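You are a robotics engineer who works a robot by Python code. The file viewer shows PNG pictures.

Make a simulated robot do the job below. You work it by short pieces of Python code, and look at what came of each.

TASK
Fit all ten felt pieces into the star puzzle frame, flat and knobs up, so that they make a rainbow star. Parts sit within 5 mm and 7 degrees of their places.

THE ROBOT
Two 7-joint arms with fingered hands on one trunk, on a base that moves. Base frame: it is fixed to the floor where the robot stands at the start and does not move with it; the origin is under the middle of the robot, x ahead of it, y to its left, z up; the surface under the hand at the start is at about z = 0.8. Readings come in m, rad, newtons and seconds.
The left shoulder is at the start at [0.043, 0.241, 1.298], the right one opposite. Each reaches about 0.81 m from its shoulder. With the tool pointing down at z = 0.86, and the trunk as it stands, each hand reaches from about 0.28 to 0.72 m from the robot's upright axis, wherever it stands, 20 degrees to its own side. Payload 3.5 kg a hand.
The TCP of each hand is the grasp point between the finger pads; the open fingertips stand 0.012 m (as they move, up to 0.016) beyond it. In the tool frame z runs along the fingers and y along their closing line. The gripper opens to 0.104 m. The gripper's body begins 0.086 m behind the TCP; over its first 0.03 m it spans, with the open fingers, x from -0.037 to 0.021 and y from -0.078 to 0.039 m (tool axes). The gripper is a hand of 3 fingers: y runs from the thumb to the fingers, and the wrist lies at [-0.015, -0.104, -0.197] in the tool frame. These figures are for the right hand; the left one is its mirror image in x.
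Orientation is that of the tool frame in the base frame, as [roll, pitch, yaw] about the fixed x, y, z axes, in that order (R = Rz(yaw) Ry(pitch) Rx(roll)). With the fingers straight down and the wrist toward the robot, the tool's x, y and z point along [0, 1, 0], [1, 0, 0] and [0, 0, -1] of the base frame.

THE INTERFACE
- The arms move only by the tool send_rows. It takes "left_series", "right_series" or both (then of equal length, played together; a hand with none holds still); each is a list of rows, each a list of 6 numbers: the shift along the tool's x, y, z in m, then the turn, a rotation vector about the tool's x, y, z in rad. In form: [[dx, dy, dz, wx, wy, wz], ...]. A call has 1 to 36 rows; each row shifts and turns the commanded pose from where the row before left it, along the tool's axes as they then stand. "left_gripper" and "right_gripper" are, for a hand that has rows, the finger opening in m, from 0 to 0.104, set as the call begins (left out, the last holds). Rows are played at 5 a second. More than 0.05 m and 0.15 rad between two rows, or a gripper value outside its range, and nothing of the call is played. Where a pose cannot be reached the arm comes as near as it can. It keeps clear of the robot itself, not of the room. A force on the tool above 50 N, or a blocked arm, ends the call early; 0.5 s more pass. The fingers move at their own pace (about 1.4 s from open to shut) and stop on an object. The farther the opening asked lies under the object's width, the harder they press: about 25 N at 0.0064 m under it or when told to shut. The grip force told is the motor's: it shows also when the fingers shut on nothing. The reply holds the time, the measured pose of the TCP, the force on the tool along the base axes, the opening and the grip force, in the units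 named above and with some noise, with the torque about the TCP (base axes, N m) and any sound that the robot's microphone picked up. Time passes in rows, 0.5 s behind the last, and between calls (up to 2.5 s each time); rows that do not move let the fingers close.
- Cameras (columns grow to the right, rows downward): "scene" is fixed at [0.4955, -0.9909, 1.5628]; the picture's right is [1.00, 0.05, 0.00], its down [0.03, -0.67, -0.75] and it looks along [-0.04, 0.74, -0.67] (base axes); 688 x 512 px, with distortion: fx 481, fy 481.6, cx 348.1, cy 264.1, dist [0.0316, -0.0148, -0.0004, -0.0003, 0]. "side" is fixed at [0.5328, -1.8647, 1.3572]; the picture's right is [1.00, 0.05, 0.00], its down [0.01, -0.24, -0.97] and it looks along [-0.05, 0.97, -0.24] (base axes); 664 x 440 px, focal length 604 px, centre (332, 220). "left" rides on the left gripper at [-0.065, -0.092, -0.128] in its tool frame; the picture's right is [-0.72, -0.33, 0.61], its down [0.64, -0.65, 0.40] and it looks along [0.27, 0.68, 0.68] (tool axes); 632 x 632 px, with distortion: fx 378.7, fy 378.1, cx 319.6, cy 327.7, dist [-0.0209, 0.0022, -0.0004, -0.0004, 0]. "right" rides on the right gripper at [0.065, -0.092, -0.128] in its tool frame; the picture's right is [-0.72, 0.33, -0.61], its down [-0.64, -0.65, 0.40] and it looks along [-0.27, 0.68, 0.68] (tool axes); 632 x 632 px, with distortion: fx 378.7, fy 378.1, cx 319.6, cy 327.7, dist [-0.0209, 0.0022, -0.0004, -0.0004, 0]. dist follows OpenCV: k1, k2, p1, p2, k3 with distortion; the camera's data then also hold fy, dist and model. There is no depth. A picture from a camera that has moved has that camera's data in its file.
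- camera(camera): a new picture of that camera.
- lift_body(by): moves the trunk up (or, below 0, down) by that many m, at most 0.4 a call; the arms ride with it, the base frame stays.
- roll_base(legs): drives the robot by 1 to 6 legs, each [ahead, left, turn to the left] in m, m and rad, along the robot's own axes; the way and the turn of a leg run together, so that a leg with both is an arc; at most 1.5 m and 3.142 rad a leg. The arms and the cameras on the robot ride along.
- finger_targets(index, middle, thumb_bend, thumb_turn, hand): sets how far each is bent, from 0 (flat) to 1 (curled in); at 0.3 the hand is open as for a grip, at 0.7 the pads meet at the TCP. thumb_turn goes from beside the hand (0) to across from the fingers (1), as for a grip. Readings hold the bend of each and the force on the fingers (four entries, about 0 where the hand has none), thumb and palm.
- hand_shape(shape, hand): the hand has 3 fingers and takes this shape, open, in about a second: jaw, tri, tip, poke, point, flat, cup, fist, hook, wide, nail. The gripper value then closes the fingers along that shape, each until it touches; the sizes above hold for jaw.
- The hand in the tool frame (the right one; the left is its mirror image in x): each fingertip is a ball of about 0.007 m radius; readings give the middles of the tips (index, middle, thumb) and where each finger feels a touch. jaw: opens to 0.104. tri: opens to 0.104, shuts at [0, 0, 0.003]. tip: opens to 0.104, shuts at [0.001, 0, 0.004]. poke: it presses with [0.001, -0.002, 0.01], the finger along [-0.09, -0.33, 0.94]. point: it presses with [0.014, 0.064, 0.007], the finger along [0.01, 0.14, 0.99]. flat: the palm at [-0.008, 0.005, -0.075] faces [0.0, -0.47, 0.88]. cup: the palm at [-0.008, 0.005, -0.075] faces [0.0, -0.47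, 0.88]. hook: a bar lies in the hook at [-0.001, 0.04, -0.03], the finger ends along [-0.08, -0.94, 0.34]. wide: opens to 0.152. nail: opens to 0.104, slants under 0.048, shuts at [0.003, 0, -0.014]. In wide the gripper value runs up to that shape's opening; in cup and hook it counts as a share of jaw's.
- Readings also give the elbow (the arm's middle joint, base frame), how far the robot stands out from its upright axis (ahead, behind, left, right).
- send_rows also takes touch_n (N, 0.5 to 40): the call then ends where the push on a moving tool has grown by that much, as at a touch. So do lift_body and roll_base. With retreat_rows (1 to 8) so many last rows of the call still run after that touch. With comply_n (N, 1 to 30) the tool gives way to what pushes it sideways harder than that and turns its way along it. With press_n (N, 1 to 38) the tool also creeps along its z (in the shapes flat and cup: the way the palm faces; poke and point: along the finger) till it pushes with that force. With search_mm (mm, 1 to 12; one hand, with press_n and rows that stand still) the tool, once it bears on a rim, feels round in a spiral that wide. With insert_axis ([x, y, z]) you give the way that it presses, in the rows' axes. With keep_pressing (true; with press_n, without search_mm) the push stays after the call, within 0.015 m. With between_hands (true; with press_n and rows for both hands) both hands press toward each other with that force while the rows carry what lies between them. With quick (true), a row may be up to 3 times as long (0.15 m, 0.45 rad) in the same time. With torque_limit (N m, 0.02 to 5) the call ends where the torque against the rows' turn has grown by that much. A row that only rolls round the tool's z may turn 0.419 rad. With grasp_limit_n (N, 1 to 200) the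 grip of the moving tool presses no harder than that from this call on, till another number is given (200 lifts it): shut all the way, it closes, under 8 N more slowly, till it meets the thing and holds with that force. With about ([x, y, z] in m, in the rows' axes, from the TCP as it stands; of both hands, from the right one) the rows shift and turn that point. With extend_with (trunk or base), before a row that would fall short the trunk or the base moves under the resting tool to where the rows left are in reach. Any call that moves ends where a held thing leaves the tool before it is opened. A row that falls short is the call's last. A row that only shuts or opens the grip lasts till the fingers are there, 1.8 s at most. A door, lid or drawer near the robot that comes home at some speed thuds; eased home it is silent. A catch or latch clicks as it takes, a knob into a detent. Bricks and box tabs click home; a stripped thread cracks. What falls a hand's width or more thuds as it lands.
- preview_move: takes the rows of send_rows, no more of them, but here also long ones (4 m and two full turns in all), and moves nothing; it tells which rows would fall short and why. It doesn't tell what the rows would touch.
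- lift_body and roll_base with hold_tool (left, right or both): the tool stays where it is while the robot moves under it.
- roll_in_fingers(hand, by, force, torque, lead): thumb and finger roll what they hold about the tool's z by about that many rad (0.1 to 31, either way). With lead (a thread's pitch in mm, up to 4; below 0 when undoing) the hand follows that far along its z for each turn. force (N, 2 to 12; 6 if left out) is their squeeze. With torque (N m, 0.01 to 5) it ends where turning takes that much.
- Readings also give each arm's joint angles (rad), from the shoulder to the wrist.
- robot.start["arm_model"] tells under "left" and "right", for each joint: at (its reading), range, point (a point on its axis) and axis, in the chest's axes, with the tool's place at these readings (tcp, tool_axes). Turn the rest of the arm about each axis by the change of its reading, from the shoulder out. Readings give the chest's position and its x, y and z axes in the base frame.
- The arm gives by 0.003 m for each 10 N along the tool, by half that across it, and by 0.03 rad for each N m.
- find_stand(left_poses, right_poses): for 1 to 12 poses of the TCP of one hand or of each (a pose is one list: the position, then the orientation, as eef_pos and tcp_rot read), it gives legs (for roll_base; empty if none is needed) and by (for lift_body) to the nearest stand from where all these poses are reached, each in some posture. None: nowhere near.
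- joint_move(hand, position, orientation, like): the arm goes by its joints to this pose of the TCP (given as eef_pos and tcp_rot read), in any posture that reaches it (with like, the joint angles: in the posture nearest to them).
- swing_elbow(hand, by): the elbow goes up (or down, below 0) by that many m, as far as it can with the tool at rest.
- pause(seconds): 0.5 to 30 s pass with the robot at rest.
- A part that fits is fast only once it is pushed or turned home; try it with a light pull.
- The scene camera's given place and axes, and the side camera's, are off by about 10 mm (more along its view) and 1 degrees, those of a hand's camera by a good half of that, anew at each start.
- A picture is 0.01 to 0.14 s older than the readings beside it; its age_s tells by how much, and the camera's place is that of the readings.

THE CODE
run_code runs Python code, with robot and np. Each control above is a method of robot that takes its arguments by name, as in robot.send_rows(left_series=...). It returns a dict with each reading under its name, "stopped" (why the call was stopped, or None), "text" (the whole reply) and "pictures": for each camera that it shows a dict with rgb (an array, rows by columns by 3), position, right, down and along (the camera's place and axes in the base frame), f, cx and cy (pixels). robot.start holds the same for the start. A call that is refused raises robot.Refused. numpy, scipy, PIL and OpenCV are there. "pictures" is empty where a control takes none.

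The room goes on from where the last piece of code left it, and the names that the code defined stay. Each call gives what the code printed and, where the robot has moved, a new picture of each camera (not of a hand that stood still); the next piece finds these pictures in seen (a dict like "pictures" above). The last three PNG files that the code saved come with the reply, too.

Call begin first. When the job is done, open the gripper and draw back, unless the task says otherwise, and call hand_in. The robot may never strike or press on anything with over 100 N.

Request:
begin()

```text
The code runs in /workdir/runs/start0.
time_s: 0.0
left_eef_pos: [0.5557, 0.0013, 1.2099]
left_tcp_rot: [3.142, 0.0, 1.571]
left_contact_force: [0.6, -0.3, -0.4]
left_wrist_torque: [-0.02, -0.03, 0.01]
left_width: 0.1036
left_grasp_force: 0.1
left_shape: jaw
left_bend: [0.3, 0.3, 0.3, 0.97]
left_finger forces: [0.0, 0.1, 0.0, 0.1, 0.0, 0.0]
left_fingertips: [[-0.0057, 0.0575, 0.0034], [0.0107, 0.0598, 0.0042], [-0.0003, -0.0597, 0.0022]]
left_joint angles: [1.37, -0.035, -0.784, 1.419, 0.452, -1.906, 0.838]
left_elbow: [0.3392, 0.2117, 1.2387]
right_eef_pos: [0.3702, -0.2947, 1.0557]
right_tcp_rot: [3.141, 0.001, 1.571]
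right_contact_force: [-0.4, 0.5, 1.2]
right_wrist_torque: [-0.02, 0.01, 0.05]
right_width: 0.1034
right_grasp_force: 0.1
right_shape: jaw
right_bend: [0.3, 0.3, 0.3, 0.97]
right_finger forces: [0.1, 0.1, 0.1, 0.1, 0.0, 0.0]
right_fingertips: [[0.0071, 0.0582, 0.0035], [-0.0114, 0.0592, 0.0037], [-0.0005, -0.0592, 0.0026]]
right_joint angles: [0.166, 0.99, -0.082, 2.508, 0.737, -1.609, 0.777]
right_elbow: [0.091, -0.4928, 1.1318]
trunk travel left (down, up): [-0.394, 0.361]
robot x, y, heading: [0.0024, -0.0017, 0.003]
stands out: [0.631, 0.24, 0.303, 0.568]
chest position: [0.0219, -0.0012, 1.3004]
chest axes: [[0.9979, 0.0, -0.0649], [0.0, 1.0, 0.0], [0.0649, 0.0, 0.9979]]
at 0 s; pictures: scene, right, left, side
```

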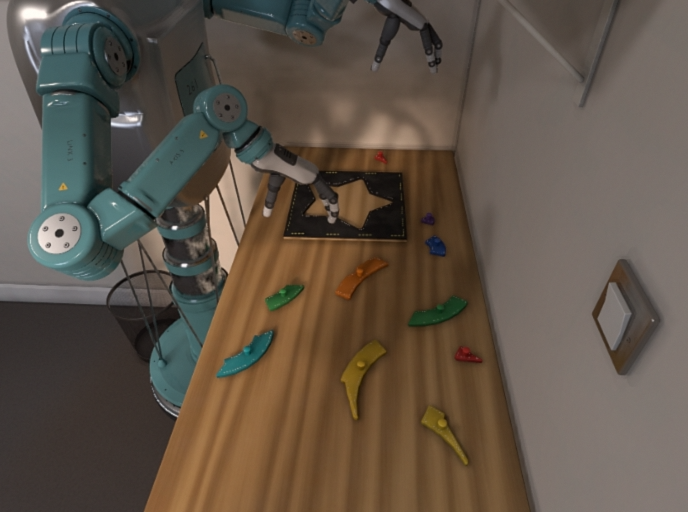

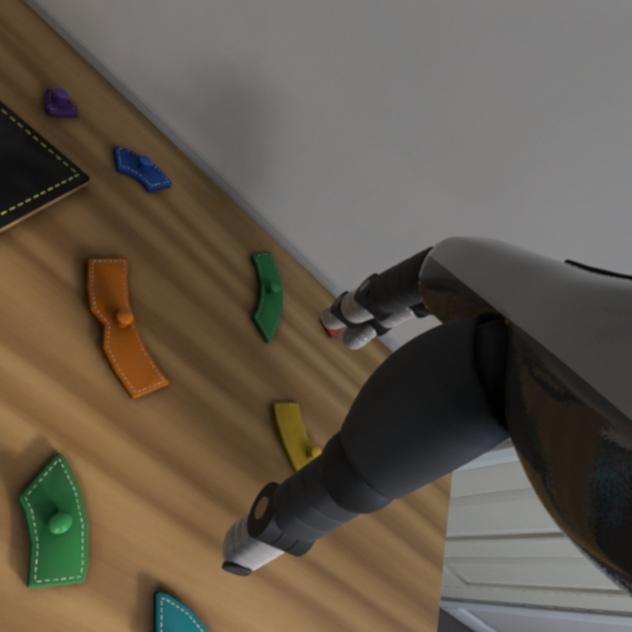

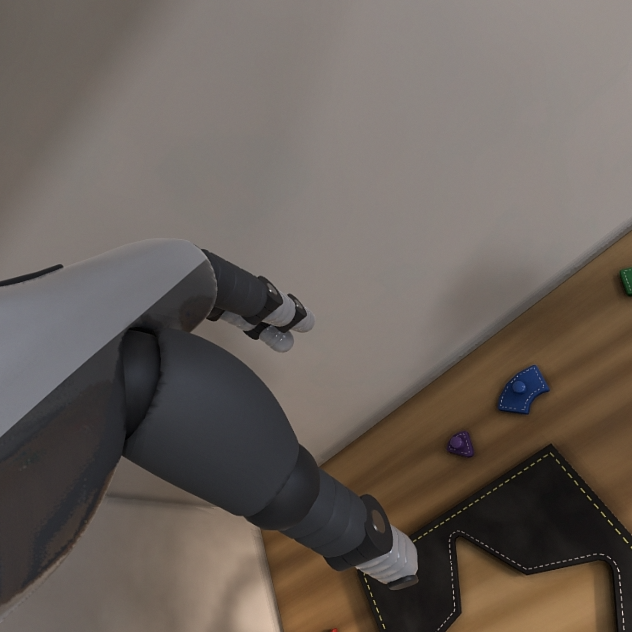

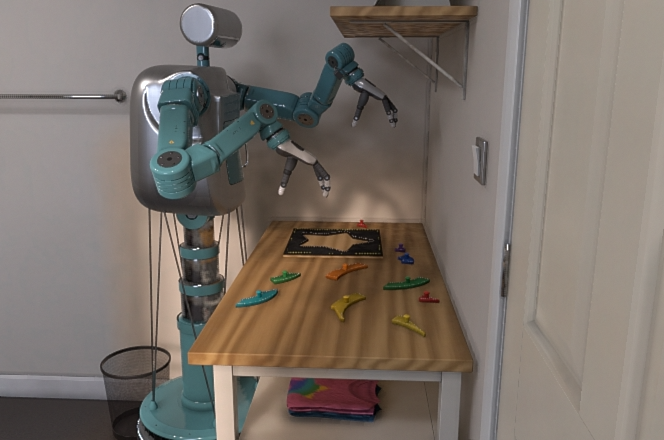

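```python
import numpy as np, cv2, json, os
from PIL import Image
print(robot.start.keys())
for k,v in robot.start['pictures'].items():
    print(k,{a:(b if a!='rgb' else b.shape) for a,b in v.items()})
print(json.dumps(robot.start['arm_model'],default=lambda x: np.asarray(x).tolist()))
print([m for m in dir(robot) if not m.startswith('_')])
print(os.getcwd(), os.listdir('.'))
im=robot.start['pictures']['scene']['rgb']
Image.fromarray(im[130:490,190:530]).resize((1020,1080),Image.LANCZOS).save('a.png')
```

```text
dict_keys(['stopped', 'text', 'time_s', 'left_eef_pos', 'left_tcp_rot', 'left_contact_force', 'left_wrist_torque', 'left_width', 'left_grasp_force', 'left_shape', 'left_bend', 'left_finger forces', 'left_fingertips', 'left_joint angles', 'left_elbow', 'right_eef_pos', 'right_tcp_rot', 'right_contact_force', 'right_wrist_torque', 'right_width', 'right_grasp_force', 'right_shape', 'right_bend', 'right_finger forces', 'right_fingertips', 'right_joint angles', 'right_elbow', 'trunk travel left (down, up)', 'robot x, y, heading', 'stands out', 'chest position', 'chest axes', 'pictures', 'arm_model'])
scene {'position': array([ 0.4955, -0.9909,  1.5628]), 'right': array([0.9987, 0.0501, 0.    ]), 'down': array([ 0.0334, -0.6657, -0.7454]), 'along': array([-0.0374,  0.7445, -0.6666]), 'f': 481.0, 'cx': 348.1, 'cy': 264.1, 'fy': 481.6, 'dist': array([ 0.0316, -0.0148, -0.0004, -0.0003,  0.    ]), 'model': 'radial', 'age_s': 0.093, 'rgb': (512, 688, 3)}
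right {'position': array([ 0.2768, -0.2304,  1.1847]), 'right': array([ 0.3268, -0.7189,  0.6134]), 'down': array([-0.6527, -0.641 , -0.4037]), 'along': array([ 0.6835, -0.2685, -0.6788]), 'f': 378.7, 'cx': 319.6, 'cy': 327.7, 'fy': 378.1, 'dist': array([-0.0209,  0.0022, -0.0004, -0.0004,  0.    ]), 'model': 'radial', 'age_s': 0.039, 'rgb': (632, 632, 3)}
left {'position': array([ 0.4642, -0.0622,  1.3385]), 'right': array([-0.3271, -0.7188, -0.6134]), 'down': array([-0.6524,  0.6414, -0.4037]), 'along': array([ 0.6836,  0.2681, -0.6788]), 'f': 378.7, 'cx': 319.6, 'cy': 327.7, 'fy': 378.1, 'dist': array([-0.0209,  0.0022, -0.0004, -0.0004,  0.    ]), 'model': 'radial', 'age_s': 0.025, 'rgb': (632, 632, 3)}
side {'position': array([ 0.5328, -1.8647,  1.3572]), 'right': array([0.9989, 0.0472, 0.    ]), 'down': array([ 0.0112, -0.2372, -0.9714]), 'along': array([-0.0458,  0.9703, -0.2374]), 'f': 604.4, 'cx': 332.0, 'cy': 220.0, 'age_s': 0.115, 'rgb': (440, 664, 3)}
{"left": {"at": [1.36956, -0.03473, -0.78295, 1.4193, 0.45187, -1.9059, 0.83828], "range": [[-1.15192, 2.96706], [-0.40143, 2.56563], [-2.56563, 2.56563], [0.03491, 2.51327], [-2.86234, 2.86234], [-2.00713, 2.00713], [-3.00197, 3.00197]], "point": [[0.02, 0.1735, 0.0], [0.02, 0.2405, 0.0], [0.1086, 0.2374, -0.0181], [0.3187, 0.2098, -0.0402], [0.3695, 0.1493, 0.01], [0.4196, 0.0164, 0.1352], [0.4554, 0.0164, 0.0935]], "axis": [[0.0, -1.0, 0.0], [0.1999, 0.0, 0.9798], [-0.9792, 0.0346, 0.1998], [-0.1651, -0.7084, -0.6862], [-0.2641, 0.7021, -0.6613], [-0.5635, -0.6688, -0.485], [-0.6523, 0.0, 0.7579]], "slides": [false, false, false, false, false, false, false], "tcp": [0.5366, 0.0013, -0.0548], "tool_axes": [[0.0, 1.0, 0.0], [0.9979, 0.0, 0.0648], [0.0648, 0.0, -0.9979]]}, "right": {"at": [0.16616, 0.99013, -0.08203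, 2.50734, 0.73566, -1.6085, 0.77597], "range": [[-1.15192, 2.96706], [-0.40143, 2.56563], [-2.56563, 2.56563], [0.03491, 2.51327], [-2.86234, 2.86234], [-2.00713, 2.00713], [-3.00197, 3.00197]], "point": [[0.02, -0.1735, 0.0], [0.02, -0.2405, 0.0], [0.0282, -0.3162, -0.049], [0.0759, -0.4914, -0.1604], [0.1465, -0.4422, -0.1234], [0.2442, -0.3097, -0.03], [0.28, -0.3097, -0.0717]], "axis": [[0.0, -1.0, 0.0], [-0.9862, 0.0, -0.1654], [0.0908, -0.8361, -0.5411], [-0.0569, -0.5468, 0.8353], [0.516, 0.7001, 0.4935], [0.5314, -0.7135, 0.4567], [0.6519, 0.0002, -0.7583]], "slides": [false, false, false, false, false, false, false], "tcp": [0.3611, -0.2945, -0.2201], "tool_axes": [[-0.0003, 1.0, 0.0], [0.9979, 0.0003, 0.0643], [0.0643, 0.0, -0.9979]]}}
['Refused', 'start']
/workdir/runs/start0 ['now.json', '.link', '.new', '.mark', '.shown', 'printed.txt', 'pics']
at 0 s; pictures: a.png
```

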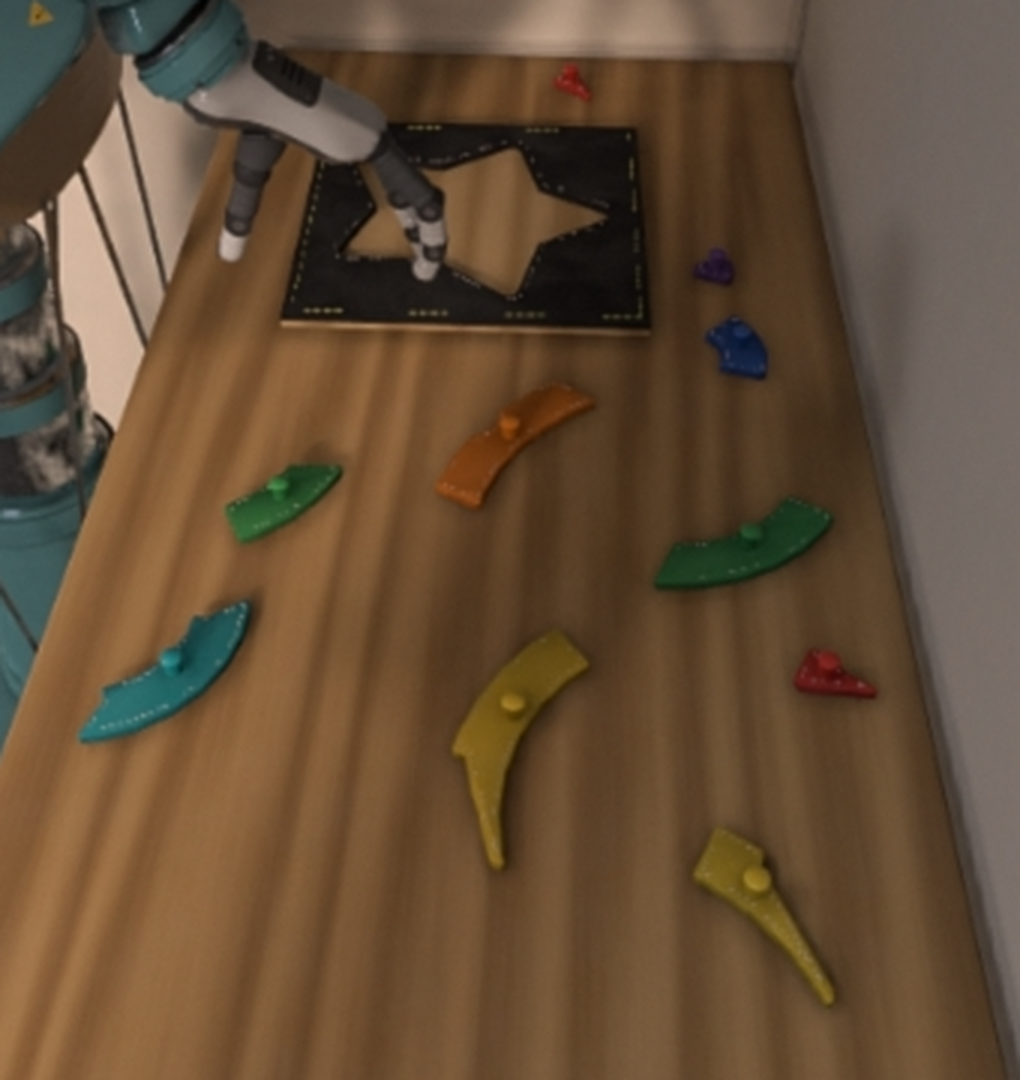

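```python
from scipy.spatial.transform import Rotation as Rot
import pickle
def Rm(rpy): return Rot.from_euler('xyz',rpy).as_matrix()
def camR(p): return np.stack([p['right'],p['down'],p['along']],1)
def proj(p,P):
    P=np.asarray(P,float); sh=P.shape[:-1]
    Q=(P.reshape(-1,3)-p['position'])@camR(p)
    z=np.maximum(Q[:,2],1e-6)
    x=Q[:,0]/z; y=Q[:,1]/z
    d=p.get('dist',np.zeros(5)); r2=np.minimum(x*x+y*y,4)
    k=1+d[0]*r2+d[1]*r2*r2
    xd=x*k+2*d[2]*x*y+d[3]*(r2+2*x*x); yd=y*k+d[2]*(r2+2*y*y)+2*d[3]*x*y
    return np.stack([p['f']*xd+p['cx'],p.get('fy',p['f'])*yd+p['cy']],-1).reshape(*sh,2)
def ray(p,uv):
    uv=np.asarray(uv,float).reshape(-1,1,2)
    K=np.array([[p['f'],0,p['cx']],[0,p.get('fy',p['f']),p['cy']],[0,0,1]])
    n=cv2.undistortPoints(uv,K,np.asarray(p.get('dist',np.zeros(5)),float)).reshape(-1,2)
    return np.c_[n,np.ones(len(n))]@camR(p).T
def back(p,uv,z):
    d=ray(p,uv); t=(z-p['position'][2])/d[:,2]
    return p['position']+d*t[:,None]
def ortho(p,x0,x1,y0,y1,z,res=0.001,interp=cv2.INTER_CUBIC):
    # image: up=+x, left=+y
    xs=x1-(np.arange(int(round((x1-x0)/res)))+.5)*res; ys=y1-(np.arange(int(round((y1-y0)/res)))+.5)*res
    X,Y=np.meshgrid(xs,ys,indexing='ij')
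    uv=proj(p,np.stack([X,Y,np.full_like(X,z)],-1)).astype(np.float32)
    return cv2.remap(p['rgb'],uv[...,0],uv[...,1],interp)
def grid(im,x0,x1,y0,y1,res,step=0.1):
    im=im.copy()
    for x in np.arange(np.ceil(x0/step)*step,x1,step):
        r=int((x1-x)/res); cv2.line(im,(0,r),(im.shape[1],r),(255,255,255),1); cv2.putText(im,'%.2f'%x,(2,r-2),0,.4,(255,255,255),1)
    for y in np.arange(np.ceil(y0/step)*step,y1,step):
        c=int((y1-y)/res); cv2.line(im,(c,0),(c,im.shape[0]),(255,255,255),1); cv2.putText(im,'%.2f'%y,(c+2,12),0,.4,(255,255,255),1)
    return im
def save(im,n): Image.fromarray(im).save(n)
S=robot.start['pictures']
o=ortho(S['scene'],0.15,0.8,-0.75,0.45,0.8)
save(grid(o,0.15,0.8,-0.75,0.45,0.001),'a.png')
save(grid(ortho(S['right'],0.15,0.8,-0.75,0.45,0.8),0.15,0.8,-0.75,0.45,0.001),'b.png')
save(grid(ortho(S['left'],0.15,0.8,-0.75,0.45,0.8),0.15,0.8,-0.75,0.45,0.001),'c.png')
```

```text
at 0 s; pictures: a.png, b.png, c.png
```

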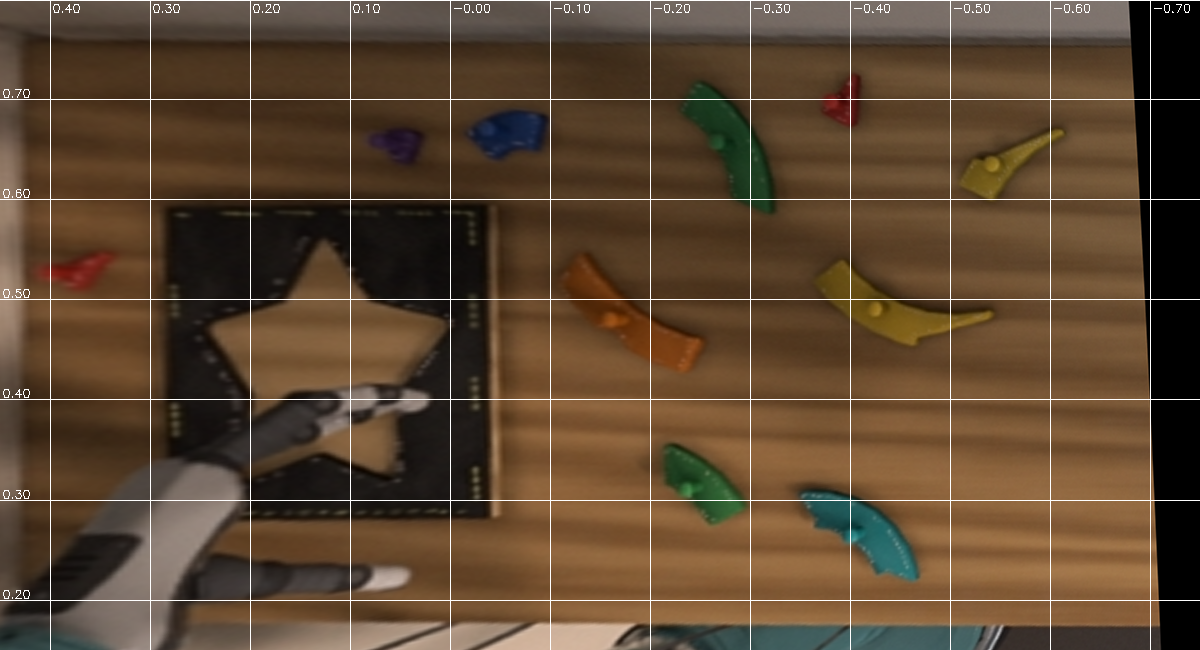

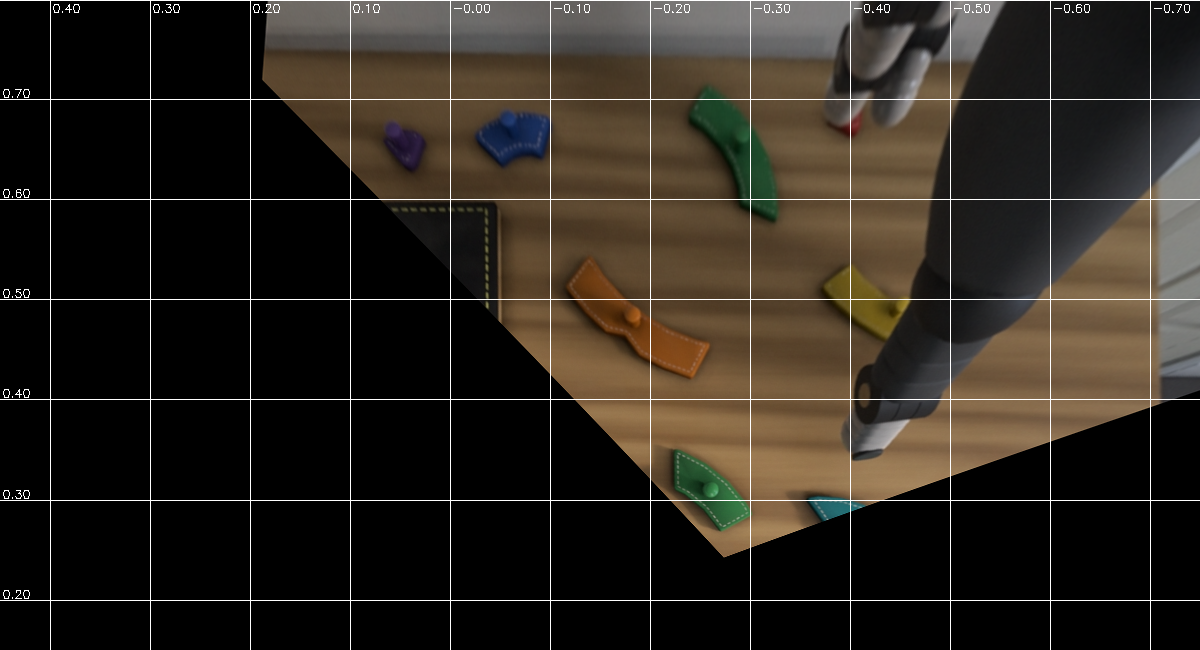

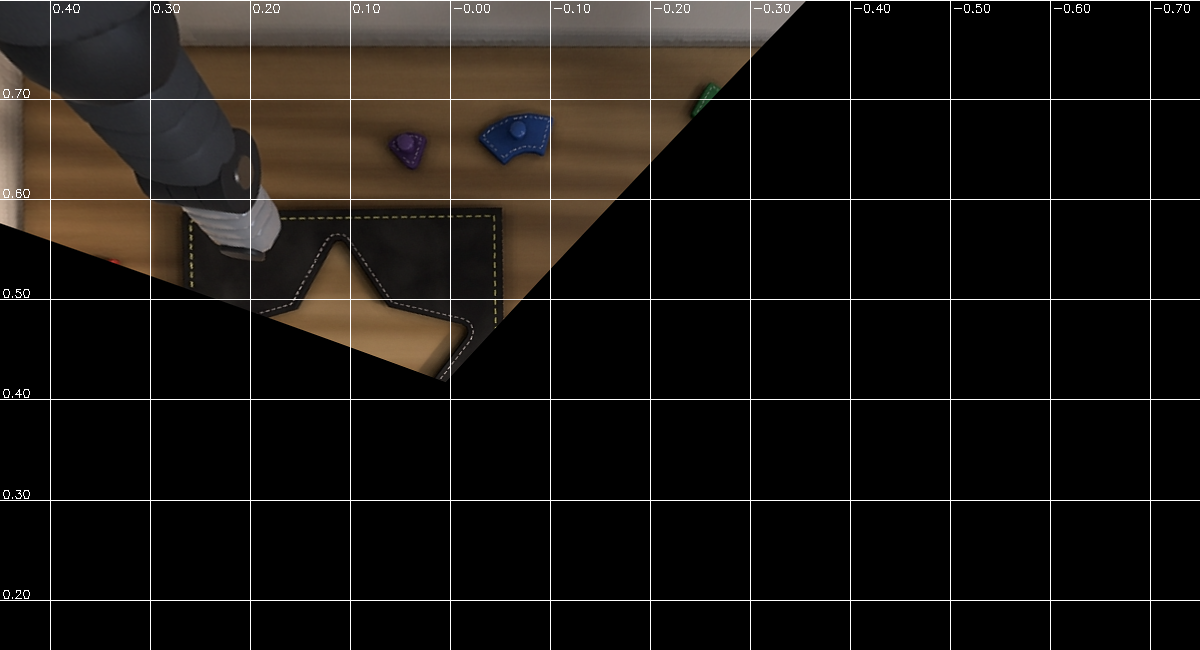

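```python
last=dict(robot.start)
def upd(r):
    global last
    last={**last,**{k:v for k,v in r.items() if k!='pictures'}}
    return r
def pose(h,r=None):
    r=r or last
    return np.array(r[h+'_eef_pos'],float),Rm(r[h+'_tcp_rot'])
R0=np.array([[0,1,0],[1,0,0],[0,0,-1.]])
def Rz(a): return Rot.from_euler('z',a,degrees=True).as_matrix()
def Rdown(yaw=0,tilt=0,side=0):
    return Rz(yaw)@R0@Rot.from_rotvec(np.radians([tilt,0,0])).as_matrix()@Rot.from_rotvec(np.radians([0,side,0])).as_matrix()
def mkrows(p0,Ra,p1,Rb,ds=0.03,da=0.12,nmin=1):
    w=Rot.from_matrix(Ra.T@Rb).as_rotvec(); d=np.asarray(p1)-p0
    n=max(nmin,int(np.ceil(np.linalg.norm(d)/ds)),int(np.ceil(np.linalg.norm(w)/da)))
    rows=[];R=Ra.copy()
    for i in range(n):
        rows.append([float(v) for v in np.r_[R.T@d/n,w/n]]); R=R@Rot.from_rotvec(w/n).as_matrix()
    return rows
def rpy(R): return [float(v) for v in Rot.from_matrix(R).as_euler('xyz')]
AM=robot.start['arm_model']
def fk(h,q,r=None,allp=False):
    r=r or last
    m=AM[h]; T=np.eye(4); pts=[]
    for i in range(7):
        pts.append(T[:3,:3]@np.array(m['point'][i])+T[:3,3])
        a=np.array(m['axis'][i]); a=a/np.linalg.norm(a); R=Rot.from_rotvec(a*(q[i]-m['at'][i])).as_matrix(); c=np.array(m['point'][i])
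        A=np.eye(4); A[:3,:3]=R; A[:3,3]=c-R@c; T=T@A
    C=np.array(r['chest axes']).T; c0=np.array(r['chest position'])
    p=c0+C@(T[:3,:3]@np.array(m['tcp'])+T[:3,3]); R=C@T[:3,:3]@np.array(m['tool_axes']).T
    if allp: return p,R,np.array([c0+C@x for x in pts])
    return p,R
for h in ['left','right']:
    p,R,pts=fk(h,last[h+'_joint angles'],allp=True); print(h,p,R.round(3),pts.round(3),sep='\n')
for nm,P in dict(yel=(0.63,-0.55),red=(0.69,-0.40),grn=(0.65,-0.29),teal=(0.27,-0.42),pur=(0.65,0.04),c=(0.44,0.11),lt=(0.47,0.22),top=(0.54,0.11),ll=(0.33,0.18)).items():
    print(nm,[ (y,{k:v for k,v in robot.find_stand(right_poses=[[P[0],P[1],0.825]+rpy(Rdown(y))]).items() if k in('legs','by')}) for y in (-45,0,45,90)])
```

```text
left
[ 5.53731249e-01 -3.62498658e-05  1.21082992e+00]
[[ 0.001  1.     0.   ]
 [ 1.    -0.001  0.001]
 [ 0.001  0.    -1.   ]]
[[0.042 0.172 1.299]
 [0.042 0.239 1.299]
 [0.129 0.236 1.275]
 [0.337 0.208 1.24 ]
 [0.391 0.148 1.286]
 [0.449 0.015 1.408]
 [0.482 0.015 1.364]]
right
[ 0.36759442 -0.29534671  1.05725809]
[[-0.     1.    -0.002]
 [ 1.     0.     0.001]
 [ 0.001 -0.002 -1.   ]]
[[ 0.042 -0.175  1.299]
 [ 0.042 -0.242  1.299]
 [ 0.047 -0.317  1.25 ]
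 [ 0.087 -0.493  1.135]
 [ 0.16  -0.443  1.168]
 [ 0.263 -0.311  1.255]
 [ 0.296 -0.311  1.211]]
yel [(-45, {'legs': [], 'by': -0.3}), (0, {'legs': [[0.0, -0.15, 0.0]], 'by': -0.2}), (45, {'legs': [[0.0, -0.225, 0.0], [0.0, 0.0, 0.262]], 'by': -0.2}), (90, {'legs': [[0.0, -0.375, 0.0], [0.0, 0.0, 0.524]], 'by': -0.2})]
red [(-45, {'legs': [], 'by': -0.3}), (0, {'legs': [], 'by': -0.3}), (45, {'legs': [[0.0, -0.15, 0.0], [0.0, 0.0, 0.524]], 'by': -0.2}), (90, {'legs': [[0.0, -0.375, 0.0], [0.0, 0.0, 1.047]], 'by': -0.2})]
grn [(-45, {'legs': [], 'by': -0.2}), (0, {'legs': [], 'by': -0.2}), (45, {'legs': [], 'by': -0.3}), (90, {'legs': [[0.0, -0.15, 0.0], [0.0, 0.0, 0.524]], 'by': -0.2})]
teal [(-45, {'legs': [], 'by': 0.0}), (0, {'legs': [], 'by': 0.0}), (45, {'legs': [], 'by': 0.0}), (90, {'legs': [], 'by': 0.0})]
pur [(-45, {'legs': [[0.0, 0.0, 0.524]], 'by': -0.2}), (0, {'legs': [[0.0, 0.0, 0.262]], 'by': -0.2}), (45, {'legs': [[0.0, 0.0, 0.262]], 'by': -0.2}), (90, {'legs': [[0.0, 0.0, 0.524]], 'by': -0.2})]
c [(-45, {'legs': [[0.0, 0.0, 0.262]], 'by': -0.2}), (0, {'legs': [], 'by': -0.1}), (45, {'legs': [], 'by': -0.1}), (90, {'legs': [], 'by': -0.2})]
lt [(-45, {'legs': [[0.0, 0.0, 1.047]], 'by': -0.1}), (0, {'legs': [[0.0, 0.0, 0.524]], 'by': -0.1}), (45, {'legs': [[0.0, 0.0, 0.262]], 'by': -0.2}), (90, {'legs': [[0.0, 0.0, 0.262]], 'by': -0.2})]
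top [(-45, {'legs': [[0.0, 0.0, 0.524]], 'by': -0.2}), (0, {'legs': [[0.0, 0.0, 0.262]], 'by': -0.1}), (45, {'legs': [], 'by': -0.2}), (90, {'legs': [[0.0, 0.0, 0.262]], 'by': -0.2})]
ll [(-45, {'legs': [[0.0, 0.0, 0.524]], 'by': -0.1}), (0, {'legs': [], 'by': -0.1}), (45, {'legs': [], 'by': -0.1}), (90, {'legs': [], 'by': -0.1})]
at 0 s; pictures: scene, side
```

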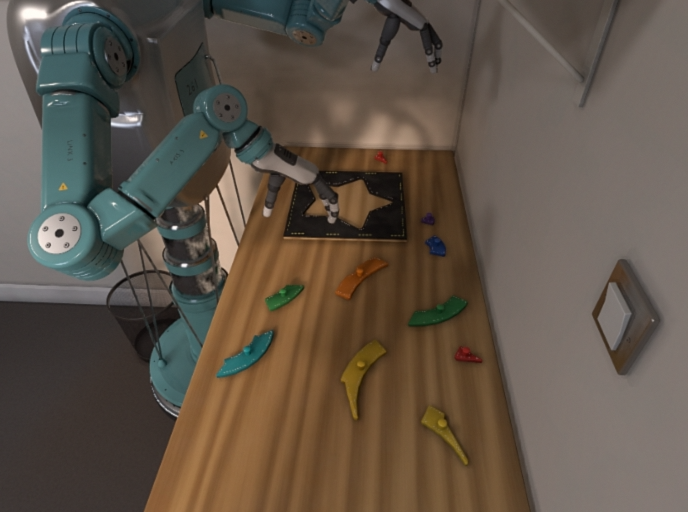

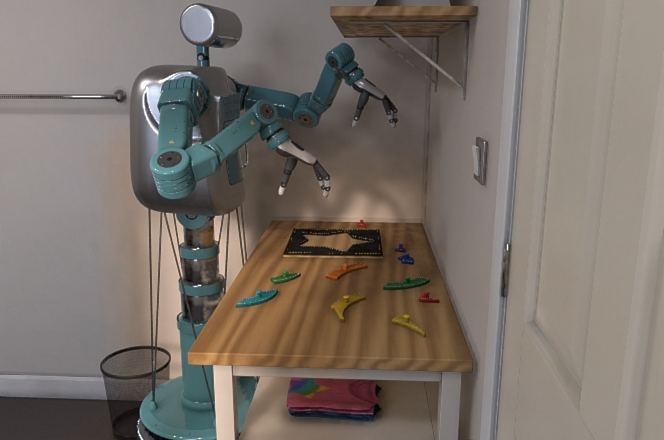

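```python
def preview(h,p,R):
    p0,Ra=pose(h); rows=mkrows(p0,Ra,p,R,ds=0.045,da=0.14)
    r=robot.preview_move(**{h+'_series':rows}); return r
r=preview('left',[0.45,0.05,1.1],Rdown(0)); print(r.keys()); print(r['text'])
r=preview('right',[0.45,-0.2,1.0],Rdown(0,30)); print(r['text'])
print(Rdown(0,30))
im=robot.start['pictures']['side']['rgb']
Image.fromarray(im[0:440,100:500]).resize((1000,1100),Image.LANCZOS).save('a.png')
```

```text
dict_keys(['stopped', 'text', 'every row is in reach', 'left fingertips at the last pose, as now bent (base frame)', 'pictures'])
every row is in reach
left fingertips at the last pose, as now bent (base frame): [[0.508, 0.044, 1.097], [0.509, 0.061, 1.096], [0.391, 0.05, 1.098]]
every row is in reach
right fingertips at the last pose, as now bent (base frame): [[0.498, -0.194, 0.969], [0.498, -0.211, 0.968], [0.397, -0.2, 1.028]]
[[ 0.         0.8660254 -0.5      ]
 [ 1.         0.         0.       ]
 [ 0.        -0.5       -0.8660254]]
at 0 s; pictures: scene, side, a.png
```

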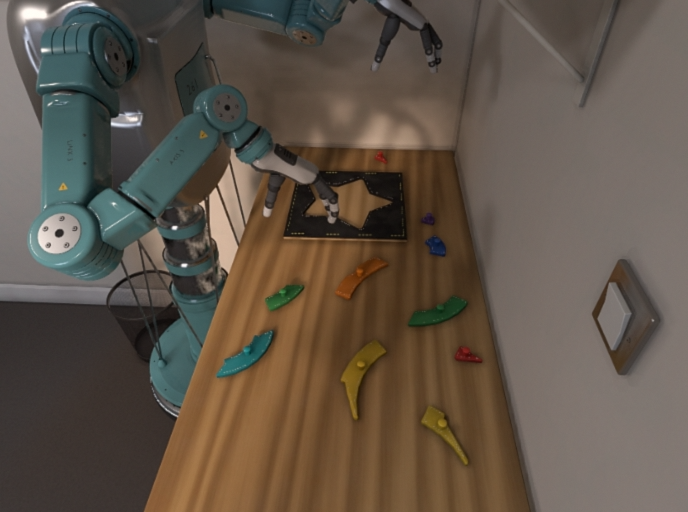

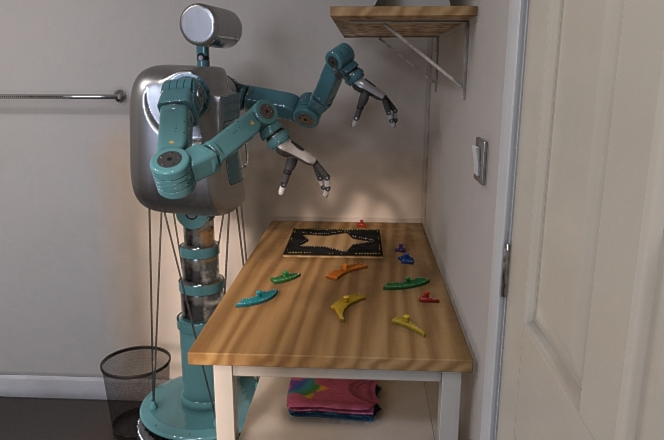

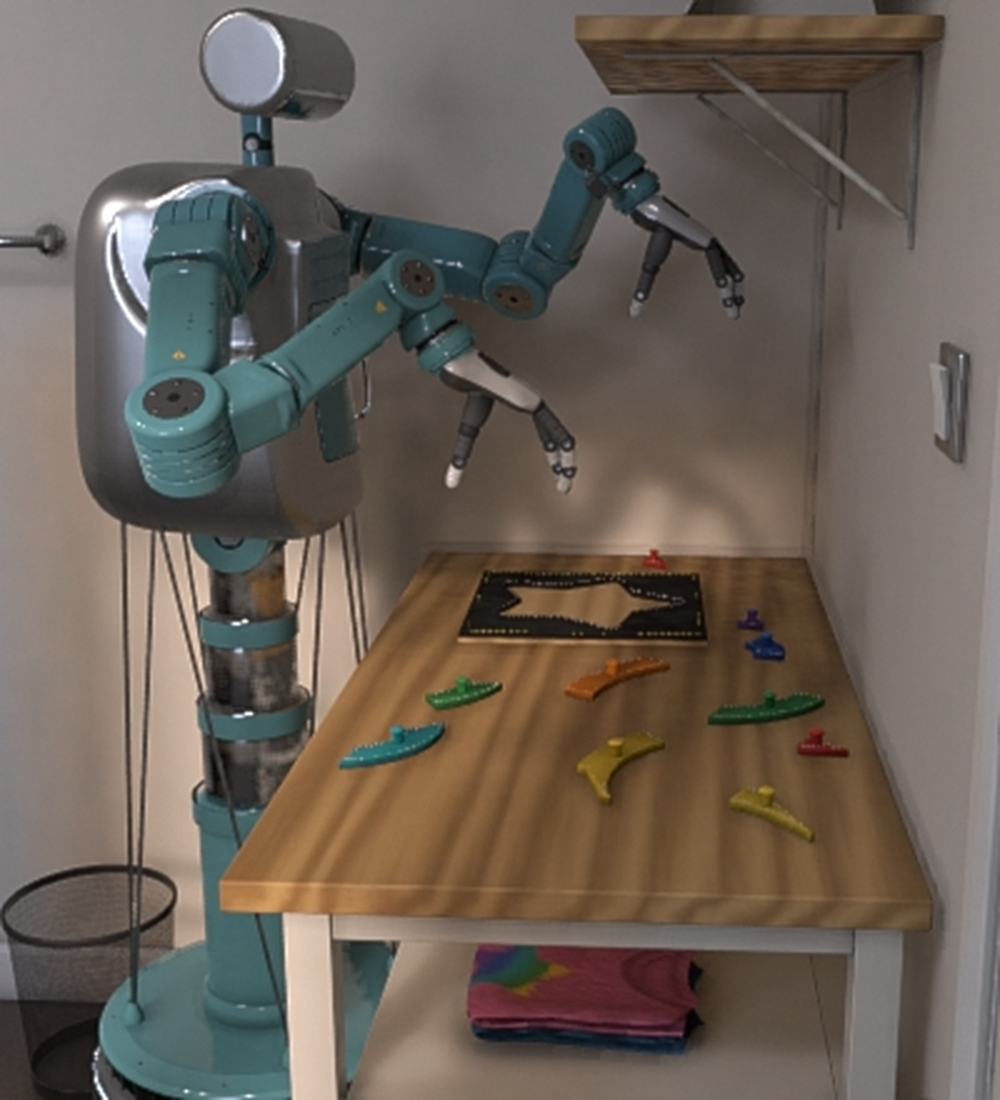

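```python
shots=[]
def st(h):
    p,R=pose(h)
    return f"{h} p={p.round(4)} rpy={np.degrees(rpy(R)).round(1)} F={last[h+'_contact_force']} w={last[h+'_width']} g={last[h+'_grasp_force']} elbow={last[h+'_elbow']} q={last[h+'_joint angles']} chest={last['chest position']}"
def move(h,p,R,ds=0.03,da=0.12,check=True,**kw):
    p0,Ra=pose(h); rows=mkrows(p0,Ra,p,R,ds,da)
    if check:
        pr=robot.preview_move(**{h+'_series':mkrows(p0,Ra,p,R,0.045,0.14)})
        if 'every row is in reach' not in pr['text']: raise RuntimeError(pr['text'])
    for i in range(0,len(rows),36):
        r=upd(robot.send_rows(**{h+'_series':rows[i:i+36]},**kw))
        if r['stopped']: print('STOPPED',r['stopped']); break
    return r
def snap(h,tag='',settle=True):
    if settle: upd(robot.pause(seconds=0.5))
    r=robot.camera(camera=h); upd(r)
    p=dict(r['pictures'][h]); p['hand']=h; p['tag']=tag
    if h in('left','right'): p['tp'],p['tR']=pose(h); p['q']=last[h+'_joint angles']
    p['chest']=last['chest position']; p['base']=last['robot x, y, heading']
    shots.append(p); return p
r=move('left',[0.50,0.0,1.1],Rdown(0)); print(st('left'))
r=move('left',[0.45,0.0,1.0],Rdown(0)); print(st('left'))
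print(r['text'])
r=robot.camera(camera='left'); print(r.keys(), r['text'])
```

```text
left p=[ 0.4992 -0.0016  1.0993] rpy=[179.9   0.   90. ] F=[-0.5, 0.3, 0.0] w=0.1036 g=0.0 elbow=[0.3295, 0.2653, 1.199] q=[1.272, 0.176, -1.157, 1.74, 0.593, -1.789, 1.223] chest=[0.0221, -0.0011, 1.2999]
left p=[0.4502 0.0032 1.0003] rpy=[-180.    0.   90.] F=[0.1, -0.4, -0.7] w=0.1036 g=0.1 elbow=[0.3052, 0.2929, 1.1572] q=[1.127, 0.265, -1.375, 1.881, 0.463, -1.691, 1.421] chest=[0.0219, -0.0012, 1.3003]
time_s: 2.7
left_eef_pos: [0.4502, 0.0032, 1.0003]
left_tcp_rot: [3.142, 0.0, 1.571]
left_contact_force: [0.1, -0.4, -0.7]
left_wrist_torque: [-0.03, 0.0, 0.01]
left_width: 0.1036
left_grasp_force: 0.1
left_shape: jaw
left_bend: [0.3, 0.3, 0.3, 0.97]
left_finger forces: [0.0, 0.0, 0.1, 0.1, 0.1, 0.1]
left_fingertips: [[-0.0057, 0.0575, 0.0034], [0.0107, 0.0598, 0.0042], [-0.0003, -0.0597, 0.0022]]
left_joint angles: [1.127, 0.265, -1.375, 1.881, 0.463, -1.691, 1.421]
left_elbow: [0.3052, 0.2929, 1.1572]
right_eef_pos: [0.3702, -0.2948, 1.0557]
right_tcp_rot: [3.141, 0.001, 1.571]
right_contact_force: [0.6, -0.4, -0.5]
right_wrist_torque: [-0.03, 0.0, 0.01]
right_width: 0.1034
right_grasp_force: 0.0
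right_shape: jaw
right_bend: [0.3, 0.3, 0.3, 0.97]
right_finger forces: [0.1, 0.1, 0.1, 0.1, 0.0, 0.1]
right_fingertips: [[0.0071, 0.0582, 0.0035], [-0.0114, 0.0592, 0.0037], [-0.0005, -0.0592, 0.0026]]
right_joint angles: [0.166, 0.99, -0.082, 2.508, 0.737, -1.609, 0.777]
right_elbow: [0.091, -0.4928, 1.1318]
left joints allow a turn about the tool's z of: [3.316, -1.92]
trunk travel left (down, up): [-0.394, 0.361]
robot x, y, heading: [0.0024, -0.0017, 0.003]
stands out: [0.526, 0.24, 0.348, 0.568]
chest position: [0.0219, -0.0012, 1.3003]
chest axes: [[0.9979, 0.0, -0.065], [0.0, 1.0, 0.0], [0.065, 0.0, 0.9979]]
dict_keys(['stopped', 'text', 'taken', 'pictures']) taken
at 3 s; pictures: scene, left, side
```

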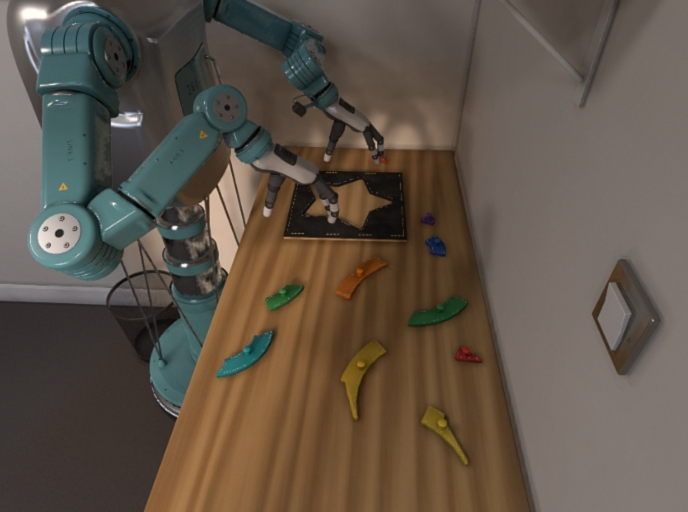

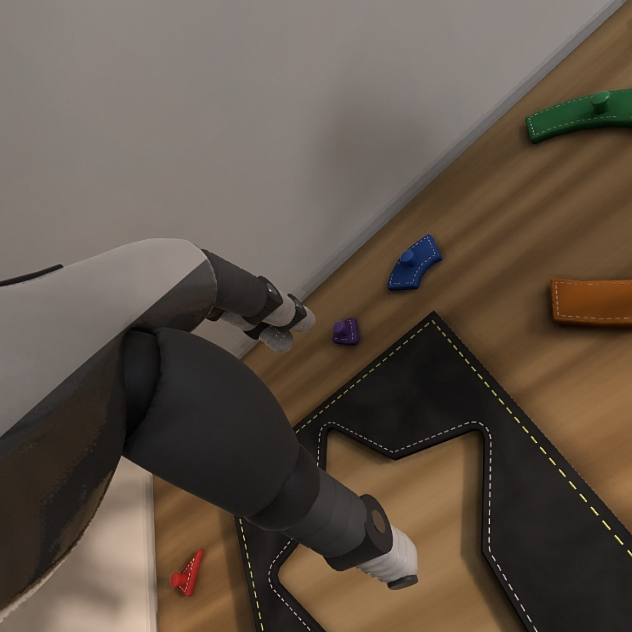

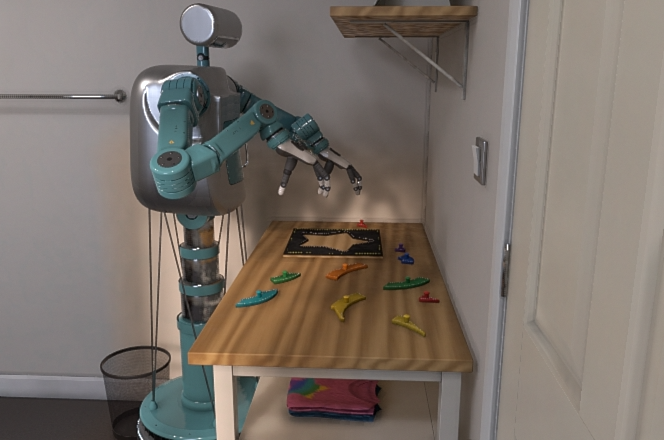

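```python
for i in range(3):
    upd(robot.pause(seconds=0.5)); print(st('left'))
upd(robot.hand_shape(shape='flat',hand='left')); print(st('left'), last['left_fingertips'])
upd(robot.hand_shape(shape='fist',hand='right')); print(st('right'), last['right_fingertips'])
a=snap('left'); b=snap('right')
for p in (a,b):
    print(p['tR'].T@(p['position']-p['tp']), (p['tR'].T@camR(p)).T.round(4))
```

```text
left p=[0.4501 0.0034 1.0005] rpy=[-180.    0.   90.] F=[0.8, 1.4, 0.2] w=0.1036 g=0.1 elbow=[0.3052, 0.2929, 1.1572] q=[1.127, 0.265, -1.374, 1.881, 0.464, -1.691, 1.419] chest=[0.0219, -0.0012, 1.3003]
left p=[0.4503 0.0034 1.0007] rpy=[-180.    0.   90.] F=[-0.7, -0.4, 0.2] w=0.1036 g=0.1 elbow=[0.3052, 0.2929, 1.1572] q=[1.127, 0.265, -1.374, 1.881, 0.464, -1.691, 1.419] chest=[0.0219, -0.0012, 1.3003]
left p=[0.4502 0.0034 1.0007] rpy=[-180.    0.   90.] F=[0.4, 0.3, 0.4] w=0.1036 g=0.0 elbow=[0.3052, 0.2929, 1.1572] q=[1.127, 0.265, -1.374, 1.881, 0.464, -1.691, 1.419] chest=[0.0219, -0.0012, 1.3003]
left p=[0.4502 0.0033 1.0007] rpy=[-180.    0.   90.] F=[-0.6, -0.9, 0.9] w=0.0958 g=0.1 elbow=[0.3052, 0.2929, 1.1572] q=[1.127, 0.265, -1.374, 1.881, 0.464, -1.693, 1.419] chest=[0.0219, -0.0012, 1.3003] [[-0.0107, 0.0955, -0.0226], [0.0109, 0.0999, -0.0144], [-0.0493, 0.0516, -0.0443]]
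right p=[ 0.3701 -0.2947  1.0557] rpy=[1.8e+02 1.0e-01 9.0e+01] F=[-0.2, 1.2, -0.5] w=0.0001 g=0.0 elbow=[0.091, -0.4928, 1.1318] q=[0.166, 0.99, -0.082, 2.508, 0.737, -1.609, 0.777] chest=[0.0219, -0.0012, 1.3003] [[0.0054, -0.0056, -0.0569], [-0.01, -0.0083, -0.0521], [0.0211, 0.021, -0.0195]]
[-0.0646814  -0.09136568 -0.12886279] [[-0.7197 -0.3261  0.6129]
 [ 0.6403 -0.6529  0.4046]
 [ 0.2683  0.6837  0.6787]]
[ 0.06418989 -0.09331034 -0.12921958] [[-0.7196  0.327  -0.6125]
 [-0.6406 -0.6531  0.404 ]
 [-0.268   0.683   0.6795]]
at 8 s; pictures: scene, right, left, side
```

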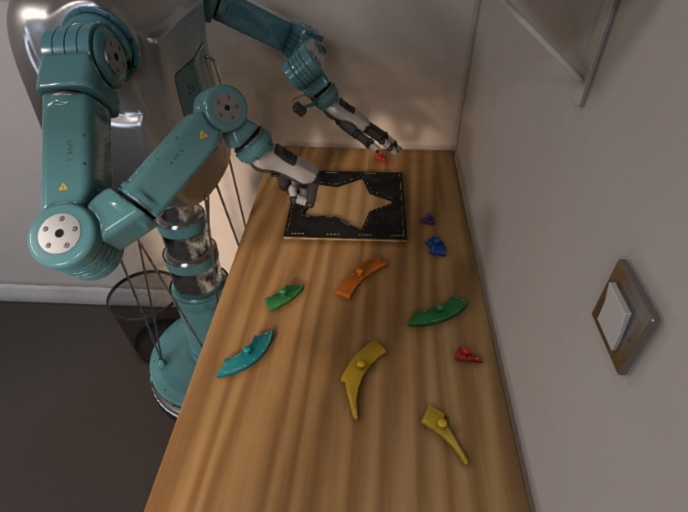

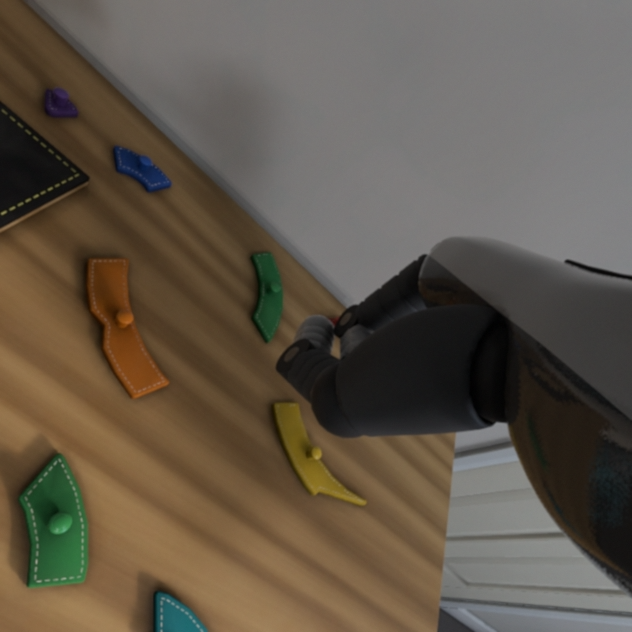

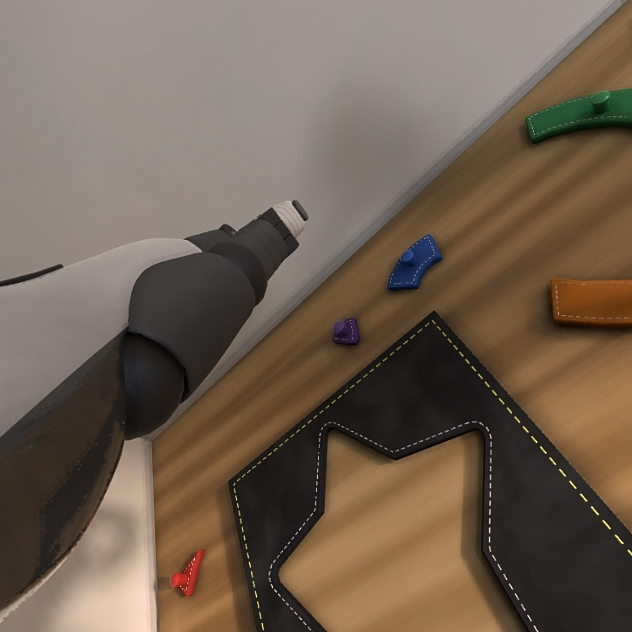

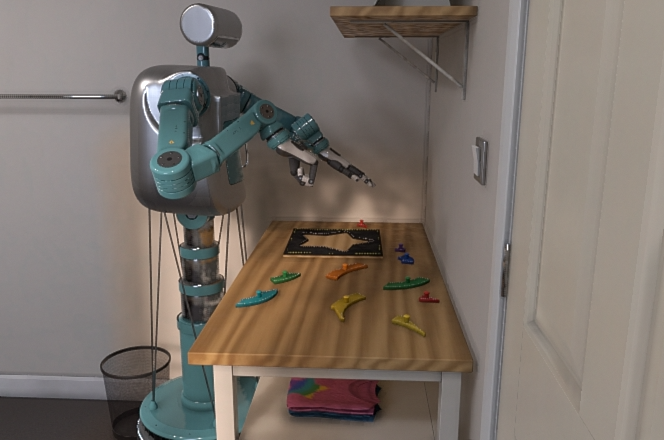

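```python
upd(robot.hand_shape(shape='flat',hand='right'))
def look(h,p,R,tag=''):
    try: move(h,p,R)
    except RuntimeError as e: print('skip',p,e); return None
    s=snap(h,tag); print(len(shots)-1,st(h)); print('    cam in tool',(s['tR'].T@(s['position']-s['tp'])).round(4))
    if h=='left' and last['left_elbow'][1]>0.335: raise RuntimeError('elbow near wall')
    return s
def sheet(ss,n='a.png',cols=3,sz=500):
    ims=[cv2.resize(s['rgb'] if isinstance(s,dict) else s,(sz,sz),interpolation=cv2.INTER_AREA) for s in ss if s is not None]
    while len(ims)%cols: ims.append(np.zeros_like(ims[0]))
    save(np.vstack([np.hstack(ims[i:i+cols]) for i in range(0,len(ims),cols)]),n)
L=[]
L.append(look('left',[0.43,0.0,0.93],Rdown(0,15)))
L.append(look('left',[0.43,0.05,0.90],Rdown(-15,15)))
L.append(look('left',[0.43,0.05,0.90],Rdown(0,5)))
sheet(L)
```

```text
2 left p=[ 4.293e-01 -3.000e-04  9.310e-01] rpy=[-165.    0.   90.] F=[-0.2, -0.6, 0.4] w=0.0958 g=0.0 elbow=[0.2937, 0.2788, 1.1305] q=[1.028, 0.225, -1.346, 1.672, 0.613, -1.592, 1.319] chest=[0.0219, -0.0012, 1.3003]
    cam in tool [-0.0645 -0.0924 -0.1287]
3 left p=[0.4304 0.0491 0.8982] rpy=[-1.65e+02 -1.00e-01  7.51e+01] F=[0.4, -0.1, 0.6] w=0.0958 g=0.0 elbow=[0.2809, 0.3363, 1.1322] q=[1.014, 0.408, -1.4, 1.724, 0.668, -1.363, 1.045] chest=[0.022, -0.0012, 1.2999]
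    cam in tool [-0.0661 -0.0931 -0.1301]
Traceback (most recent call last):
  File "code7", line 15, in <module>
    L.append(look('left',[0.43,0.05,0.90],Rdown(-15,15)))
             ~~~~^^^^^^^^^^^^^^^^^^^^^^^^^^^^^^^^^^^^^^^
  File "code7", line 7, in look
    if h=='left' and last['left_elbow'][1]>0.335: raise RuntimeError('elbow near wall')
                                                  ^^^^^^^^^^^^^^^^^^^^^^^^^^^^^^^^^^^^^
RuntimeError: elbow near wall
at 12 s; pictures: scene, left, side
```

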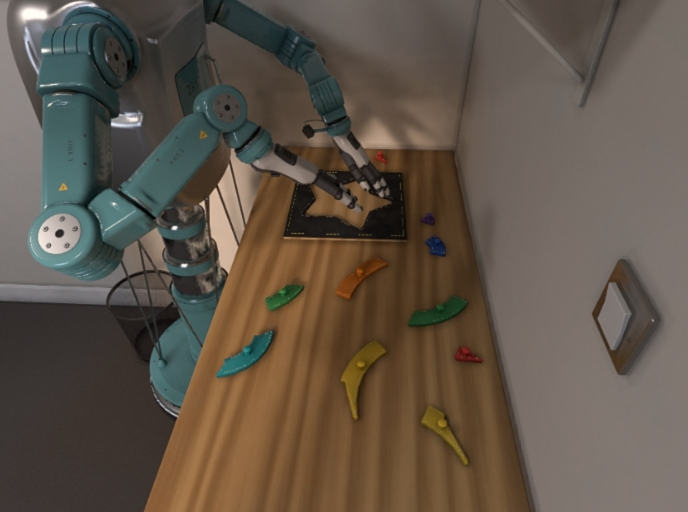

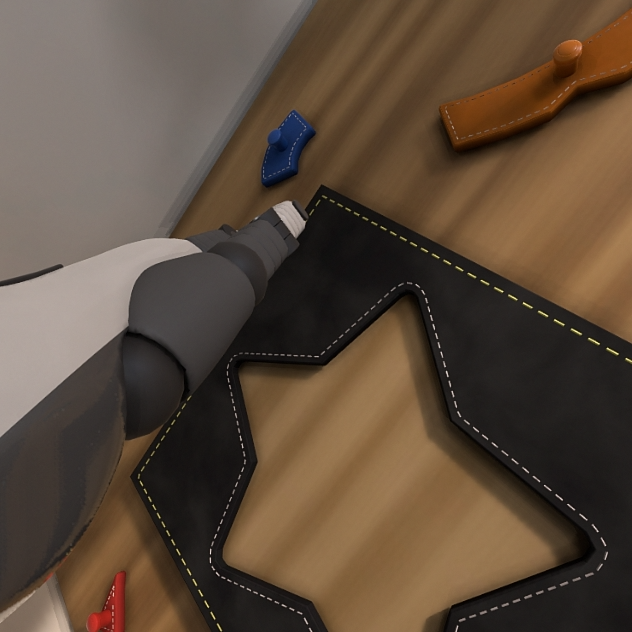

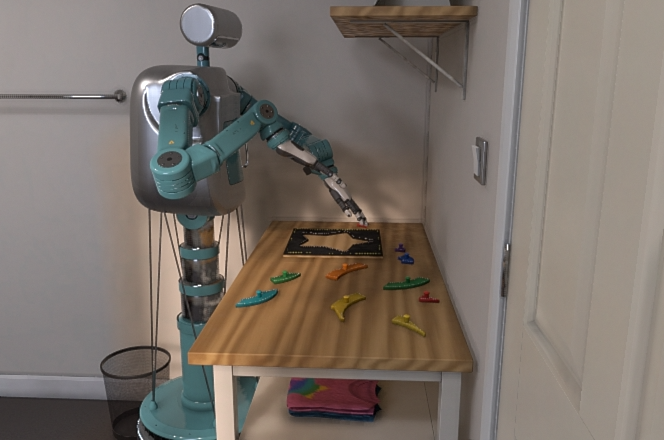

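```python
print(last['stands out'])
L=[shots[2],shots[3]]
L.append(look('left',[0.42,0.02,0.90],Rdown(0,20)))
L.append(look('left',[0.40,0.02,0.90],Rdown(15,10)))
L.append(look('left',[0.45,0.02,0.88],Rdown(5,15)))
L.append(look('left',[0.52,0.0,0.88],Rdown(-15,0)))
sheet(L)
```

```text
[0.548, 0.24, 0.397, 0.568]
4 left p=[0.4203 0.0183 0.9023] rpy=[-160.     0.2   89.8] F=[0.3, 0.4, -0.5] w=0.0958 g=0.0 elbow=[0.2872, 0.2947, 1.1247] q=[0.995, 0.272, -1.351, 1.632, 0.677, -1.531, 1.267] chest=[0.022, -0.0012, 1.2999]
    cam in tool [-0.0639 -0.0913 -0.1274]
5 left p=[0.3992 0.0212 0.8989] rpy=[-169.8    0.2  105.1] F=[-0.2, -0.7, 0.0] w=0.0958 g=0.0 elbow=[0.2742, 0.2916, 1.1096] q=[0.927, 0.265, -1.421, 1.787, 0.424, -1.7, 1.653] chest=[0.0219, -0.0012, 1.3003]
    cam in tool [-0.0641 -0.0918 -0.1289]
6 left p=[0.4533 0.0199 0.8816] rpy=[-165.4   -0.2   94.9] F=[0.2, -0.2, 1.4] w=0.0958 g=0.0 elbow=[0.2885, 0.281, 1.1205] q=[0.986, 0.234, -1.382, 1.517, 0.56, -1.457, 1.34] chest=[0.0219, -0.0012, 1.3003]
    cam in tool [-0.0656 -0.0922 -0.1288]
7 left p=[ 5.180e-01 -1.000e-04  8.773e-01] rpy=[-179.5   -0.3   75.2] F=[0.9, -0.1, 0.0] w=0.0958 g=0.0 elbow=[0.2913, 0.2808, 1.1302] q=[1.04, 0.232, -1.473, 1.388, 0.44, -1.073, 1.096] chest=[0.022, -0.0012, 1.2999]
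    cam in tool [-0.0639 -0.0922 -0.129 ]
at 18 s; pictures: scene, left, side, a.png
```

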